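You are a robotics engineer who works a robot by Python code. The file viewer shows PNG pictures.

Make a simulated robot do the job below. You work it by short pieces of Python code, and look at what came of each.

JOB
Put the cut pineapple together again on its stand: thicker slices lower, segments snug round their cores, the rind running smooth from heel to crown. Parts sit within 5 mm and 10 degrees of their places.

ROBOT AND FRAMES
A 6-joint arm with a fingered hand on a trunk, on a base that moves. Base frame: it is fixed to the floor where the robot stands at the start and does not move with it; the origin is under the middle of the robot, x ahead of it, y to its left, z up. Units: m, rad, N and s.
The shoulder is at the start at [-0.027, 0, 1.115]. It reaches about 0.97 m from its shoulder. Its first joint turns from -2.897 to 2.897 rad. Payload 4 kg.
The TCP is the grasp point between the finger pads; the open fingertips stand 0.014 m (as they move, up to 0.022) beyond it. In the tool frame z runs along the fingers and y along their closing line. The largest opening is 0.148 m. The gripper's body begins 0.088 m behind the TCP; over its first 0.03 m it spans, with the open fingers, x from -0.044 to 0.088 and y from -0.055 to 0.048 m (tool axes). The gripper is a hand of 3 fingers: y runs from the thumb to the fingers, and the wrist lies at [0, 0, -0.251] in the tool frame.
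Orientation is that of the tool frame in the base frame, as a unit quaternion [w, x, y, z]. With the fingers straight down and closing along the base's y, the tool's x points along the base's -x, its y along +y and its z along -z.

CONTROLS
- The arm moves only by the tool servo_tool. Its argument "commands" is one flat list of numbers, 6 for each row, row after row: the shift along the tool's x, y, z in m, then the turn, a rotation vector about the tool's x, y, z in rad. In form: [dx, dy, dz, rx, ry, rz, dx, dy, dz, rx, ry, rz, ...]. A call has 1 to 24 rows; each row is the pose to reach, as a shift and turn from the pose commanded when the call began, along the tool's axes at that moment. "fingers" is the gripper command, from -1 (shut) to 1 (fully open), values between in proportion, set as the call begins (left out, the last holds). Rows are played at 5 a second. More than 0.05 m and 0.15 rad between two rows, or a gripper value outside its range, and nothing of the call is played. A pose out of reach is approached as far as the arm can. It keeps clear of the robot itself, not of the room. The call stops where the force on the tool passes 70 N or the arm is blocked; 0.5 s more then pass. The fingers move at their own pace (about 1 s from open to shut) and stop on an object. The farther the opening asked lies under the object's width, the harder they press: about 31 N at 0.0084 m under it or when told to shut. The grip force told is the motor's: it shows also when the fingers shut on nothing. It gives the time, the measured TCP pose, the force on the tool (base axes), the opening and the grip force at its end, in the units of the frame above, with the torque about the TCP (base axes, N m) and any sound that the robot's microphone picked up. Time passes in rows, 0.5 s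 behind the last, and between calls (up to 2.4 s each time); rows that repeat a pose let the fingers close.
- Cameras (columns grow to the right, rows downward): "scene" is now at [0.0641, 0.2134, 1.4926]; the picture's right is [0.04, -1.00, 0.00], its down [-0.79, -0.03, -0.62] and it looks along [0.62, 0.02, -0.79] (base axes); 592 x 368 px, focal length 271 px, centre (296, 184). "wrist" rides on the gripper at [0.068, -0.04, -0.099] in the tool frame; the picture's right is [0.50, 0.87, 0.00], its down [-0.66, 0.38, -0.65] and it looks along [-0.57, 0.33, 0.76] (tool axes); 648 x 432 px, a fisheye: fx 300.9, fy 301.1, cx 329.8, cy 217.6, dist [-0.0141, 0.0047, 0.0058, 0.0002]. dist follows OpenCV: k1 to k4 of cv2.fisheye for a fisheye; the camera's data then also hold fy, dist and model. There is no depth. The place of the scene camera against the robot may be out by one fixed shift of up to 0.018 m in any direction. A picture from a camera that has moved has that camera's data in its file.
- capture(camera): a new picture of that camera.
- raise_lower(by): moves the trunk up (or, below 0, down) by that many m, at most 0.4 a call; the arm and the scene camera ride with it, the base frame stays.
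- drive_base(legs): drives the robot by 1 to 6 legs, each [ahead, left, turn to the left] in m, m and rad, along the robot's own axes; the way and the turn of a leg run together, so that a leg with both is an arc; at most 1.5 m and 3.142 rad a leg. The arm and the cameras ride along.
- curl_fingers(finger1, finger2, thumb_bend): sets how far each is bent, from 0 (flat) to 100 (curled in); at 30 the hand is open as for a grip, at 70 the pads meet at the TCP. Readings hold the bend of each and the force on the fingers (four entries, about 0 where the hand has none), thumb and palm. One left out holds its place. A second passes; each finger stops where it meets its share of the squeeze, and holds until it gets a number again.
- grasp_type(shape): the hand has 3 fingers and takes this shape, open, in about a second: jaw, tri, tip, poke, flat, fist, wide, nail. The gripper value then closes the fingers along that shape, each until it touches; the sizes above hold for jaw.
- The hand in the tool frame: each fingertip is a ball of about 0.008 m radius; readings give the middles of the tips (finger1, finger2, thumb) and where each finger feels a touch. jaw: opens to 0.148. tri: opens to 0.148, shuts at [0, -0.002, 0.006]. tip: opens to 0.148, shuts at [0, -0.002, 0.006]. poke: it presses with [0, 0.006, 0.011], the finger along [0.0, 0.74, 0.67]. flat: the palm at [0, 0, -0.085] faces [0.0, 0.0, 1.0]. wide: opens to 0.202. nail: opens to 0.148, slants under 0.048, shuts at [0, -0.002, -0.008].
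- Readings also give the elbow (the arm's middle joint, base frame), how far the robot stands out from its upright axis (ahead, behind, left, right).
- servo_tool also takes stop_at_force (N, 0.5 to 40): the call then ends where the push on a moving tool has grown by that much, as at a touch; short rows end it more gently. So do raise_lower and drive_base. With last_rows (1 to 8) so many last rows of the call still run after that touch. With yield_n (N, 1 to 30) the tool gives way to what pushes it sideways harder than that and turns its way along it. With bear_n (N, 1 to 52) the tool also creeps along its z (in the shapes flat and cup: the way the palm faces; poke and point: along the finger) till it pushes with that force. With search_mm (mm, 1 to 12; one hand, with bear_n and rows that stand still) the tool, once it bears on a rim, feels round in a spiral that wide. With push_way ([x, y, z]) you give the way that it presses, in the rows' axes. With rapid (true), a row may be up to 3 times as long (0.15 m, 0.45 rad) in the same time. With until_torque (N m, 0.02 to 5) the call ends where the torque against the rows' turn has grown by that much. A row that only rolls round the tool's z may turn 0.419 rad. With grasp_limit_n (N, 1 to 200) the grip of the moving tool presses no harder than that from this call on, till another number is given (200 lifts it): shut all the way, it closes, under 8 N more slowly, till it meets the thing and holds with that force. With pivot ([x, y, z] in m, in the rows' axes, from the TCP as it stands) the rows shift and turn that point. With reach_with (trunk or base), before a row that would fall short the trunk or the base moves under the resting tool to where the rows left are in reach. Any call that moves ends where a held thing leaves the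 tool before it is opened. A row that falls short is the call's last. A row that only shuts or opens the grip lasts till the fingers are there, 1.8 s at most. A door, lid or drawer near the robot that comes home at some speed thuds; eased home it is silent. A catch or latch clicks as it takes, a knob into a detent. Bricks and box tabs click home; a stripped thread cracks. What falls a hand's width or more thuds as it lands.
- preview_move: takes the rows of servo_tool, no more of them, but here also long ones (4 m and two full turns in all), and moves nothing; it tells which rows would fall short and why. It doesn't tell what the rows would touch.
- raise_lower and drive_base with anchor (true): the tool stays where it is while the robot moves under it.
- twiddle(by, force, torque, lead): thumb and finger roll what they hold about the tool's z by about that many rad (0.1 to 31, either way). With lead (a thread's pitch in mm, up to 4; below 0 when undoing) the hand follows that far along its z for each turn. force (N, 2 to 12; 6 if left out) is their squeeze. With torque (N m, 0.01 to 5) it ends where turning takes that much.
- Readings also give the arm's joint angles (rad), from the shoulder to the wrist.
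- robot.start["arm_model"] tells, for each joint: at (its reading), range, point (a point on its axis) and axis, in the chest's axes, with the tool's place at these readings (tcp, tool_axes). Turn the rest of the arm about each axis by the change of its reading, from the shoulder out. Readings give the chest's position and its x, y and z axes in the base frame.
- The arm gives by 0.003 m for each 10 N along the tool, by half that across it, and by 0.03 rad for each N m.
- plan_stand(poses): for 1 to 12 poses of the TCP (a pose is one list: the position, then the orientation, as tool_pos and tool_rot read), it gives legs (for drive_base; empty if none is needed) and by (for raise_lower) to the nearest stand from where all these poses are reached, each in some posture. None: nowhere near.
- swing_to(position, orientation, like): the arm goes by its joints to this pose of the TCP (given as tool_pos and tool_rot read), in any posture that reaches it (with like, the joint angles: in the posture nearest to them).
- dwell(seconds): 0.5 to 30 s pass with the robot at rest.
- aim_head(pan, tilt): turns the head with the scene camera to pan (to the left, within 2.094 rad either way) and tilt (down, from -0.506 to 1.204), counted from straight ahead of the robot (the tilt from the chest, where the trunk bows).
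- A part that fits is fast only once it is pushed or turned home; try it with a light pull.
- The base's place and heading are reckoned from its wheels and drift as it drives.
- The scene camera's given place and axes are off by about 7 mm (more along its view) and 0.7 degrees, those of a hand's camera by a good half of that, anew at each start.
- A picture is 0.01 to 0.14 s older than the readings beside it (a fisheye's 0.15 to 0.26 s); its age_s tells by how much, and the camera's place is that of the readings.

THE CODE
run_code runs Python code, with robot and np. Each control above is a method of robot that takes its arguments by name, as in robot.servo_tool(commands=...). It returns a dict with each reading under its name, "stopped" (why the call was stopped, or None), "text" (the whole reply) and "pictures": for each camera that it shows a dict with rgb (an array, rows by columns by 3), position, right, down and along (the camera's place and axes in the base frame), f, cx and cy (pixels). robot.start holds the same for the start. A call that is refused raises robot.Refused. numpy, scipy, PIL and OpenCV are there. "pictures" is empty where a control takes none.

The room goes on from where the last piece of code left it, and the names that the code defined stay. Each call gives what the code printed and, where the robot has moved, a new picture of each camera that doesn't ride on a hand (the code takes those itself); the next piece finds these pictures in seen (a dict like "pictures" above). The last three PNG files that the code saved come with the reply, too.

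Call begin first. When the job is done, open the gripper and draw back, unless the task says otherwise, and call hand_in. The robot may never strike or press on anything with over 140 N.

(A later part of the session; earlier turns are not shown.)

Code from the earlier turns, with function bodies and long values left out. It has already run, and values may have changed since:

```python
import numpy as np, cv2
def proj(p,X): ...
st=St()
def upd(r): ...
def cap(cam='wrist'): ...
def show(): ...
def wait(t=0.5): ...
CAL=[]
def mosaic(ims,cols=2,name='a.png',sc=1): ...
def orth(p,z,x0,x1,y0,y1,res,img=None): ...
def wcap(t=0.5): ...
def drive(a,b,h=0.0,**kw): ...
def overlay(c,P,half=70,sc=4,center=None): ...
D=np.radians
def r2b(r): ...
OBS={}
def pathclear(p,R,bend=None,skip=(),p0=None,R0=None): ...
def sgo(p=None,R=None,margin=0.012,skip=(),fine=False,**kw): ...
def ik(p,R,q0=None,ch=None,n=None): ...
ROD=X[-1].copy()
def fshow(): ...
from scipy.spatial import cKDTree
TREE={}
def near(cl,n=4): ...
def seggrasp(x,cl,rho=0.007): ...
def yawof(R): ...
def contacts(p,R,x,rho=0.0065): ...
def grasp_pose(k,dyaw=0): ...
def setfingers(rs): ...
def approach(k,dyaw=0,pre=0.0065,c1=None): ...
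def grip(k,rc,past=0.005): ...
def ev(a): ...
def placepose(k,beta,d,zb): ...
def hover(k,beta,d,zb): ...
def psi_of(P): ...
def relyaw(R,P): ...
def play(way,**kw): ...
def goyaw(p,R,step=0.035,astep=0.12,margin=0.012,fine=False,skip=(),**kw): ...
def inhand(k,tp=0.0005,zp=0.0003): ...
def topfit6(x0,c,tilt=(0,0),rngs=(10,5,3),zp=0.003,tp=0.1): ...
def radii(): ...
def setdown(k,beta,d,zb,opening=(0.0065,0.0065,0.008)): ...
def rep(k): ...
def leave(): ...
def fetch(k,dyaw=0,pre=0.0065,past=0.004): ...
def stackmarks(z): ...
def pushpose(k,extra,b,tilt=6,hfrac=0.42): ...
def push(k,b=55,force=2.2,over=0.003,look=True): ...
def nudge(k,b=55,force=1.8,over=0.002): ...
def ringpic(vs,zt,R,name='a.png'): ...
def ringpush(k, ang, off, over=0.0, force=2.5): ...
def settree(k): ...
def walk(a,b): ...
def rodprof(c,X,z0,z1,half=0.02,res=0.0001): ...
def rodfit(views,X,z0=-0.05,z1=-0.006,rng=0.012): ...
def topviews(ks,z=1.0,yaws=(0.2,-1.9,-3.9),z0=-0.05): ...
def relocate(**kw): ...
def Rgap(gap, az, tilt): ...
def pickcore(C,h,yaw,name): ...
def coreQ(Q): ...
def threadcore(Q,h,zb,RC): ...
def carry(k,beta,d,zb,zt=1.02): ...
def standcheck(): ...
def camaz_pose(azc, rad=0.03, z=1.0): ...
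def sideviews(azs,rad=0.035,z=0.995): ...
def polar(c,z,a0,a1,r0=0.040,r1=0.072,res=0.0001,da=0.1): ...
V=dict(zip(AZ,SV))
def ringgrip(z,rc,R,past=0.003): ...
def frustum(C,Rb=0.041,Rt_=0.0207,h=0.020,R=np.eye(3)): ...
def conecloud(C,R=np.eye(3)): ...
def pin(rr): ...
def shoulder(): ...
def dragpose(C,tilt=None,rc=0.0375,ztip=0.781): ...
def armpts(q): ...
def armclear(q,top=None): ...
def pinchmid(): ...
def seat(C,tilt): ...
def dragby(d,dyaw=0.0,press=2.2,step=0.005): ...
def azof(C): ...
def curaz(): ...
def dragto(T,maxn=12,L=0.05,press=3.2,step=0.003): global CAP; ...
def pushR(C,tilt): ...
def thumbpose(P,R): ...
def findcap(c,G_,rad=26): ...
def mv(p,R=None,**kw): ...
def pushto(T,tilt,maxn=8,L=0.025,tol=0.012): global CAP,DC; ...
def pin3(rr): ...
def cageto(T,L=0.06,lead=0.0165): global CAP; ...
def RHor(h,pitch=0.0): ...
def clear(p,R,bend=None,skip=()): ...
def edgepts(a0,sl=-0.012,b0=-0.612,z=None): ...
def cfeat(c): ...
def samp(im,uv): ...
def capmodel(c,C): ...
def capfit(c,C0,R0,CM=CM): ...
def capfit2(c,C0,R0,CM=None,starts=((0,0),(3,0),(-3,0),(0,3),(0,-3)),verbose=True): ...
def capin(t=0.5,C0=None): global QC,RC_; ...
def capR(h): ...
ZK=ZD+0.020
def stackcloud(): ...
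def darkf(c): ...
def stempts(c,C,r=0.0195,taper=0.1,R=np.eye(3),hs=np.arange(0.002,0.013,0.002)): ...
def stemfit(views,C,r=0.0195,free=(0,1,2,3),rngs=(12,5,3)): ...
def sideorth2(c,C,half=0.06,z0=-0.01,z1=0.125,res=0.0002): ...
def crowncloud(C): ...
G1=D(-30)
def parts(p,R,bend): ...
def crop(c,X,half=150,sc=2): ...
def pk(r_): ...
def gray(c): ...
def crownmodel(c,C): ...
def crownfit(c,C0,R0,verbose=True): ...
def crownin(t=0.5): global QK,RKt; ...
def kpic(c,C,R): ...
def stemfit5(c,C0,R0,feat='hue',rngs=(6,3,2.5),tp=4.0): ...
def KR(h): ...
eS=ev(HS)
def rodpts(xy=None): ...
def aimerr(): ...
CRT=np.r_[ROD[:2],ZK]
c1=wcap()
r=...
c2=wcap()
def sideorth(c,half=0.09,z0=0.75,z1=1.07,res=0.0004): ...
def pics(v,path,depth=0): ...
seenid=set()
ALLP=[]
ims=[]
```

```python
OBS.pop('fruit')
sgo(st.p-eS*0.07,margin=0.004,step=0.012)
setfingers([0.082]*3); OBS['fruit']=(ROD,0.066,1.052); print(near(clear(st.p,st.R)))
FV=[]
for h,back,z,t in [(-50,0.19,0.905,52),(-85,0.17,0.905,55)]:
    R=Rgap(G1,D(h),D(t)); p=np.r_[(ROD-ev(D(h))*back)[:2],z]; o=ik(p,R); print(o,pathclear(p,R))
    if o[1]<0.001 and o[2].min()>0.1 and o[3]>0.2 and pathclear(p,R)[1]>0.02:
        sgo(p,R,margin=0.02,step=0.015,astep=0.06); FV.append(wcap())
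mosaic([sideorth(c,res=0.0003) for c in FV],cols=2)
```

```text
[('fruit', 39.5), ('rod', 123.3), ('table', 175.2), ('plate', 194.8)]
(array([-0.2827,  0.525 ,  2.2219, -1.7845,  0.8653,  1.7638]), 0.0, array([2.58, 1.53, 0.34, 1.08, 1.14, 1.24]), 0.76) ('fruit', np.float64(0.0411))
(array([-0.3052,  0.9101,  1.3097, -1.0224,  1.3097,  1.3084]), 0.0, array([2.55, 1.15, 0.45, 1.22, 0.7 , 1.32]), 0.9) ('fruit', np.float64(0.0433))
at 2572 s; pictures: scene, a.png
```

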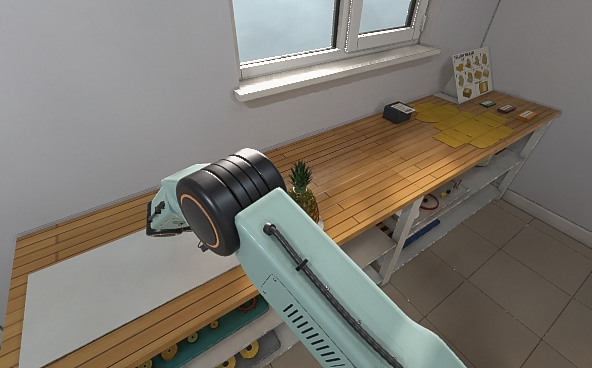

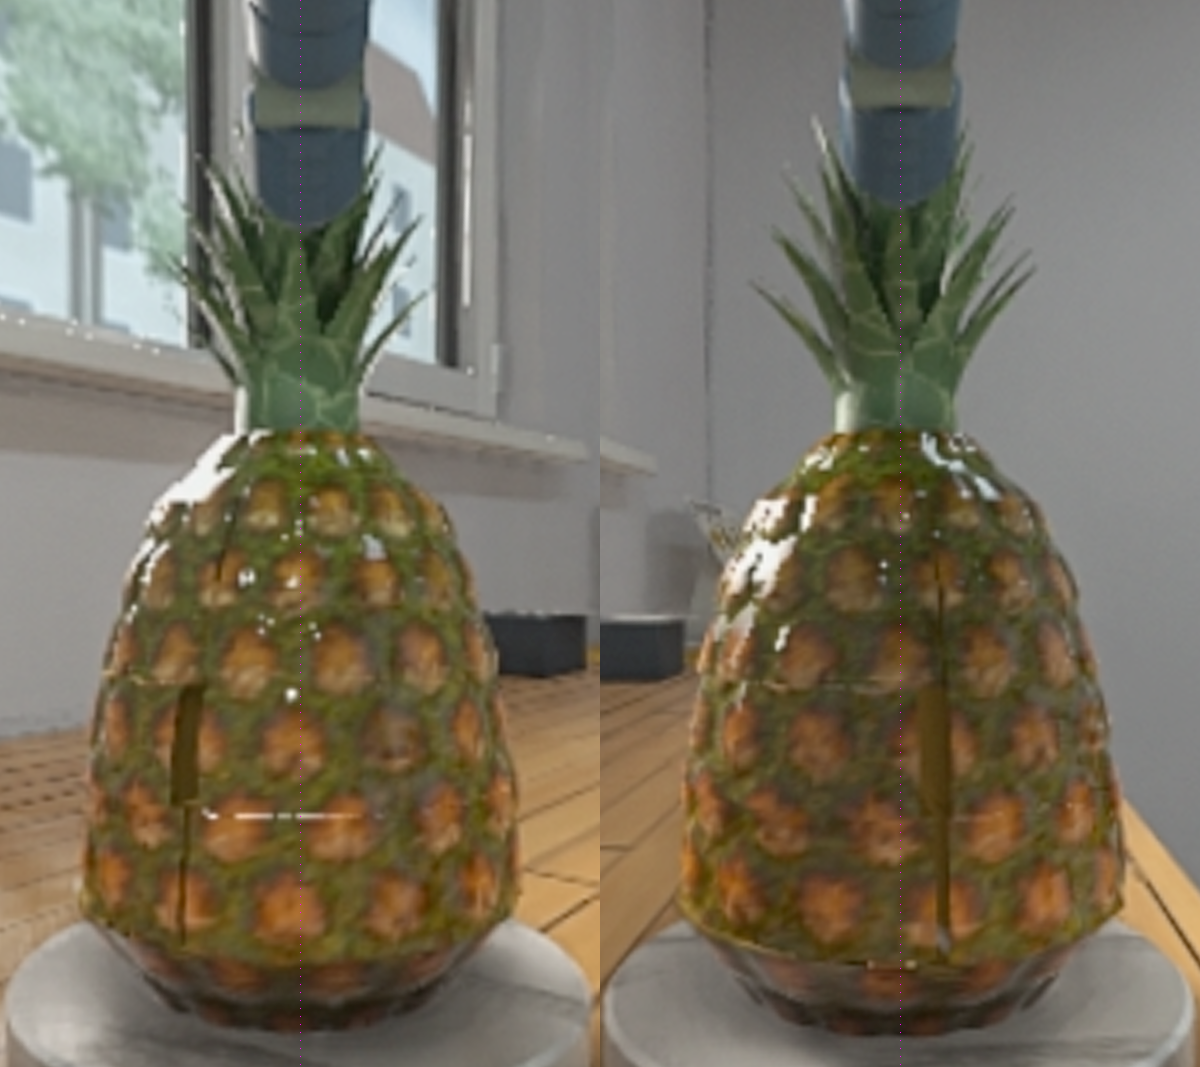

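```python
sgo(st.p+[-0.02,0.10,0.08],Rgap(G1,D(-60),D(35)),margin=0.03,step=0.025,astep=0.08)
sgo(np.array([0.50,0.02,1.05]),Rgap(G1,D(-20),D(0)),margin=0.03,step=0.025,astep=0.08)
r=upd(robot.servo_tool(commands=[0.0]*6*3,fingers=1.0,grasp_limit_n=200)); show()
sgo(np.array([0.40,0.18,1.05]),Rgap(G1,D(20),D(0)),margin=0.03,step=0.025,astep=0.08)
upd(robot.aim_head(pan=-0.55,tilt=0.72)); wait(3.0); c=cap('scene'); print(st.r['text'][-500:])
mosaic([c['rgb']],cols=1,sc=2.5)
```

```text
p [0.5008 0.0192 1.0499] z-axis [-0.0046  0.0038 -1.    ] y-axis [ 0.7683  0.6401 -0.0011] F [ 0.4816 -0.3716  0.2   ] w 0.1475 gf 0.1 bend [30.0, 30.0, 30.0] q [-0.377, 0.356, 0.0, 1.553, -0.054, 1.1, -0.298]
 0.0, 0.1, 0.1, 0.0]
fingertips: [[0.0707, 0.0407, 0.0059], [-0.071, 0.0415, 0.0064], [0.0004, -0.0812, 0.0059]]
joint angles: [-0.757, 0.363, 0.0, 1.592, -0.119, 1.08, -0.593]
elbow: [0.1731, 0.033, 1.4293]
trunk travel left (down, up): [-0.263, 0.054]
robot x, y, heading: [0.1028, -0.1388, 0.493]
stands out: [0.46, 0.286, 0.41, 0.26]
chest position: [0.0513, -0.1622, 1.1168]
chest axes: [[0.8724, 0.4671, -0.1438], [-0.472, 0.8816, 0.0], [0.1267, 0.0679, 0.9896]]
head pan, tilt: [-0.552, 0.719]
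at 2583 s; pictures: scene, a.png
```

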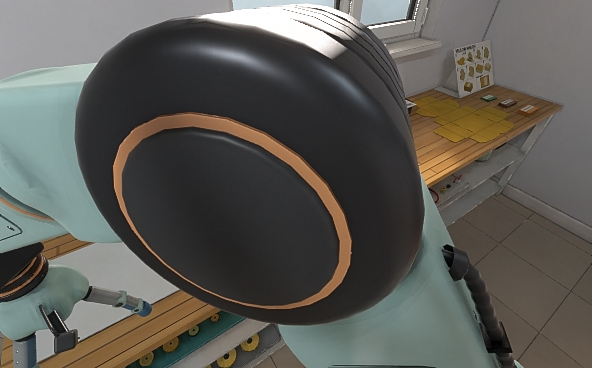

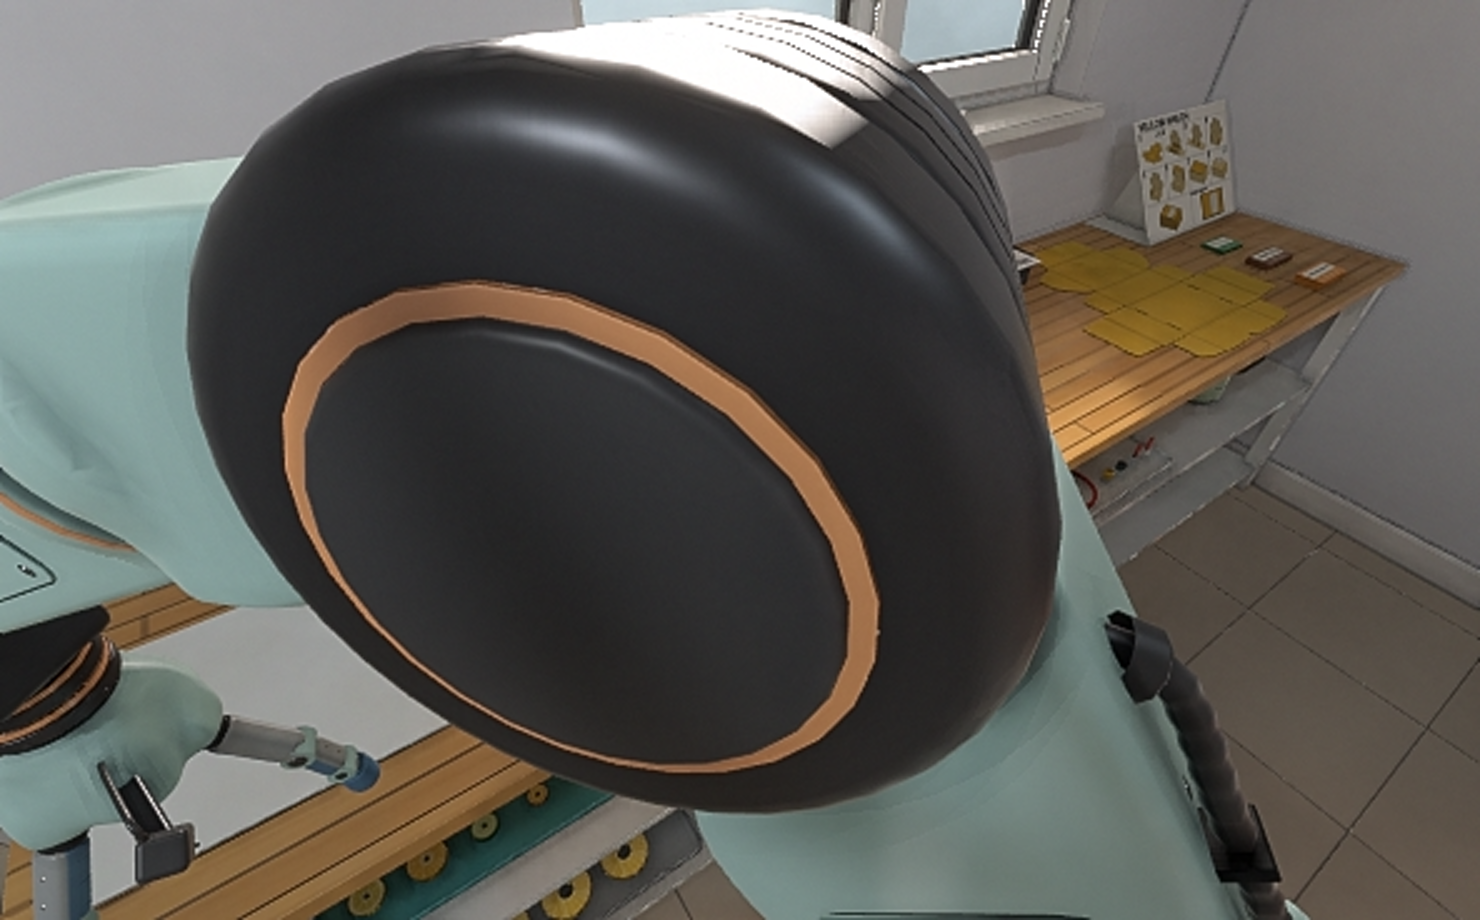

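```python
sgo(np.array([0.50,0.0,1.05]),Rgap(G1,D(0),D(0)),margin=0.03,step=0.025,astep=0.08)
r=drive(-0.20,-0.17); print(r['stopped'])
goyaw(np.array([0.22,-0.42,1.03]),Rgap(G1,D(-30),D(0)),margin=0.05)
upd(robot.aim_head(pan=-0.35,tilt=0.62)); wait(3.0); c=cap('scene'); show()
mosaic([overlay(c,np.array([np.r_[ROD[:2],0.70]]),60,7,center=proj(c,np.r_[ROD[:2],0.9]))],cols=1)
```

```text
base [-0.2007 -0.1621] -0.002 chest [-0.2544 -0.166   1.1171] pitch 0.145 out [0.565, 0.285, 0.363, 0.26] travel [-0.263, 0.054]
None
p [ 0.2188 -0.4202  1.0276] z-axis [-0.0028 -0.     -1.    ] y-axis [ 0.8659  0.5002 -0.0025] F [-0.0409  0.1354 -0.3   ] w 0.1474 gf 0.1 bend [30.0, 30.0, 30.0] q [0.55, 0.337, 0.0, 1.674, 0.087, 1.011, -1.115]
at 2595 s; pictures: scene, a.png
```

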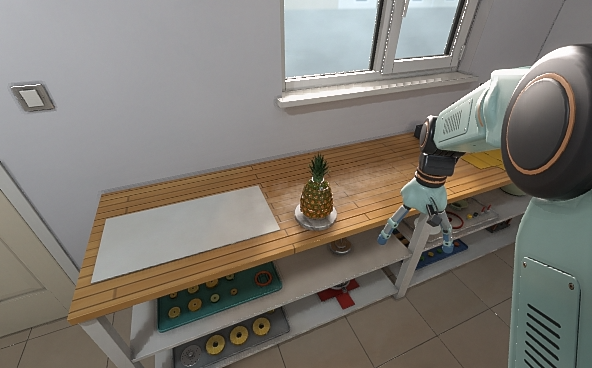

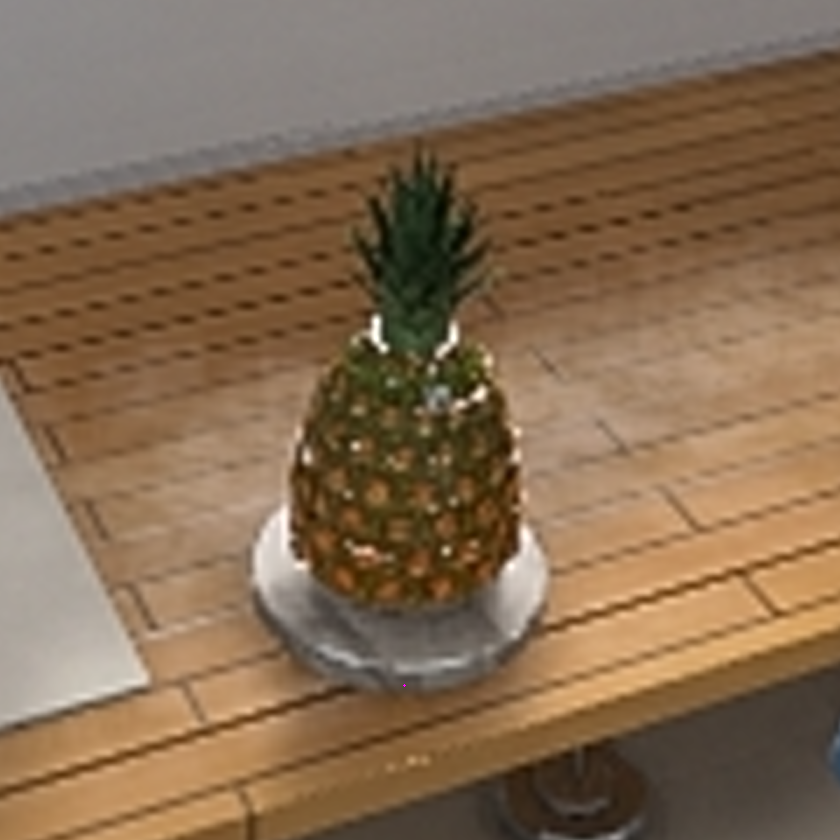

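Request:
hand_in()

```text
Handed in.
```

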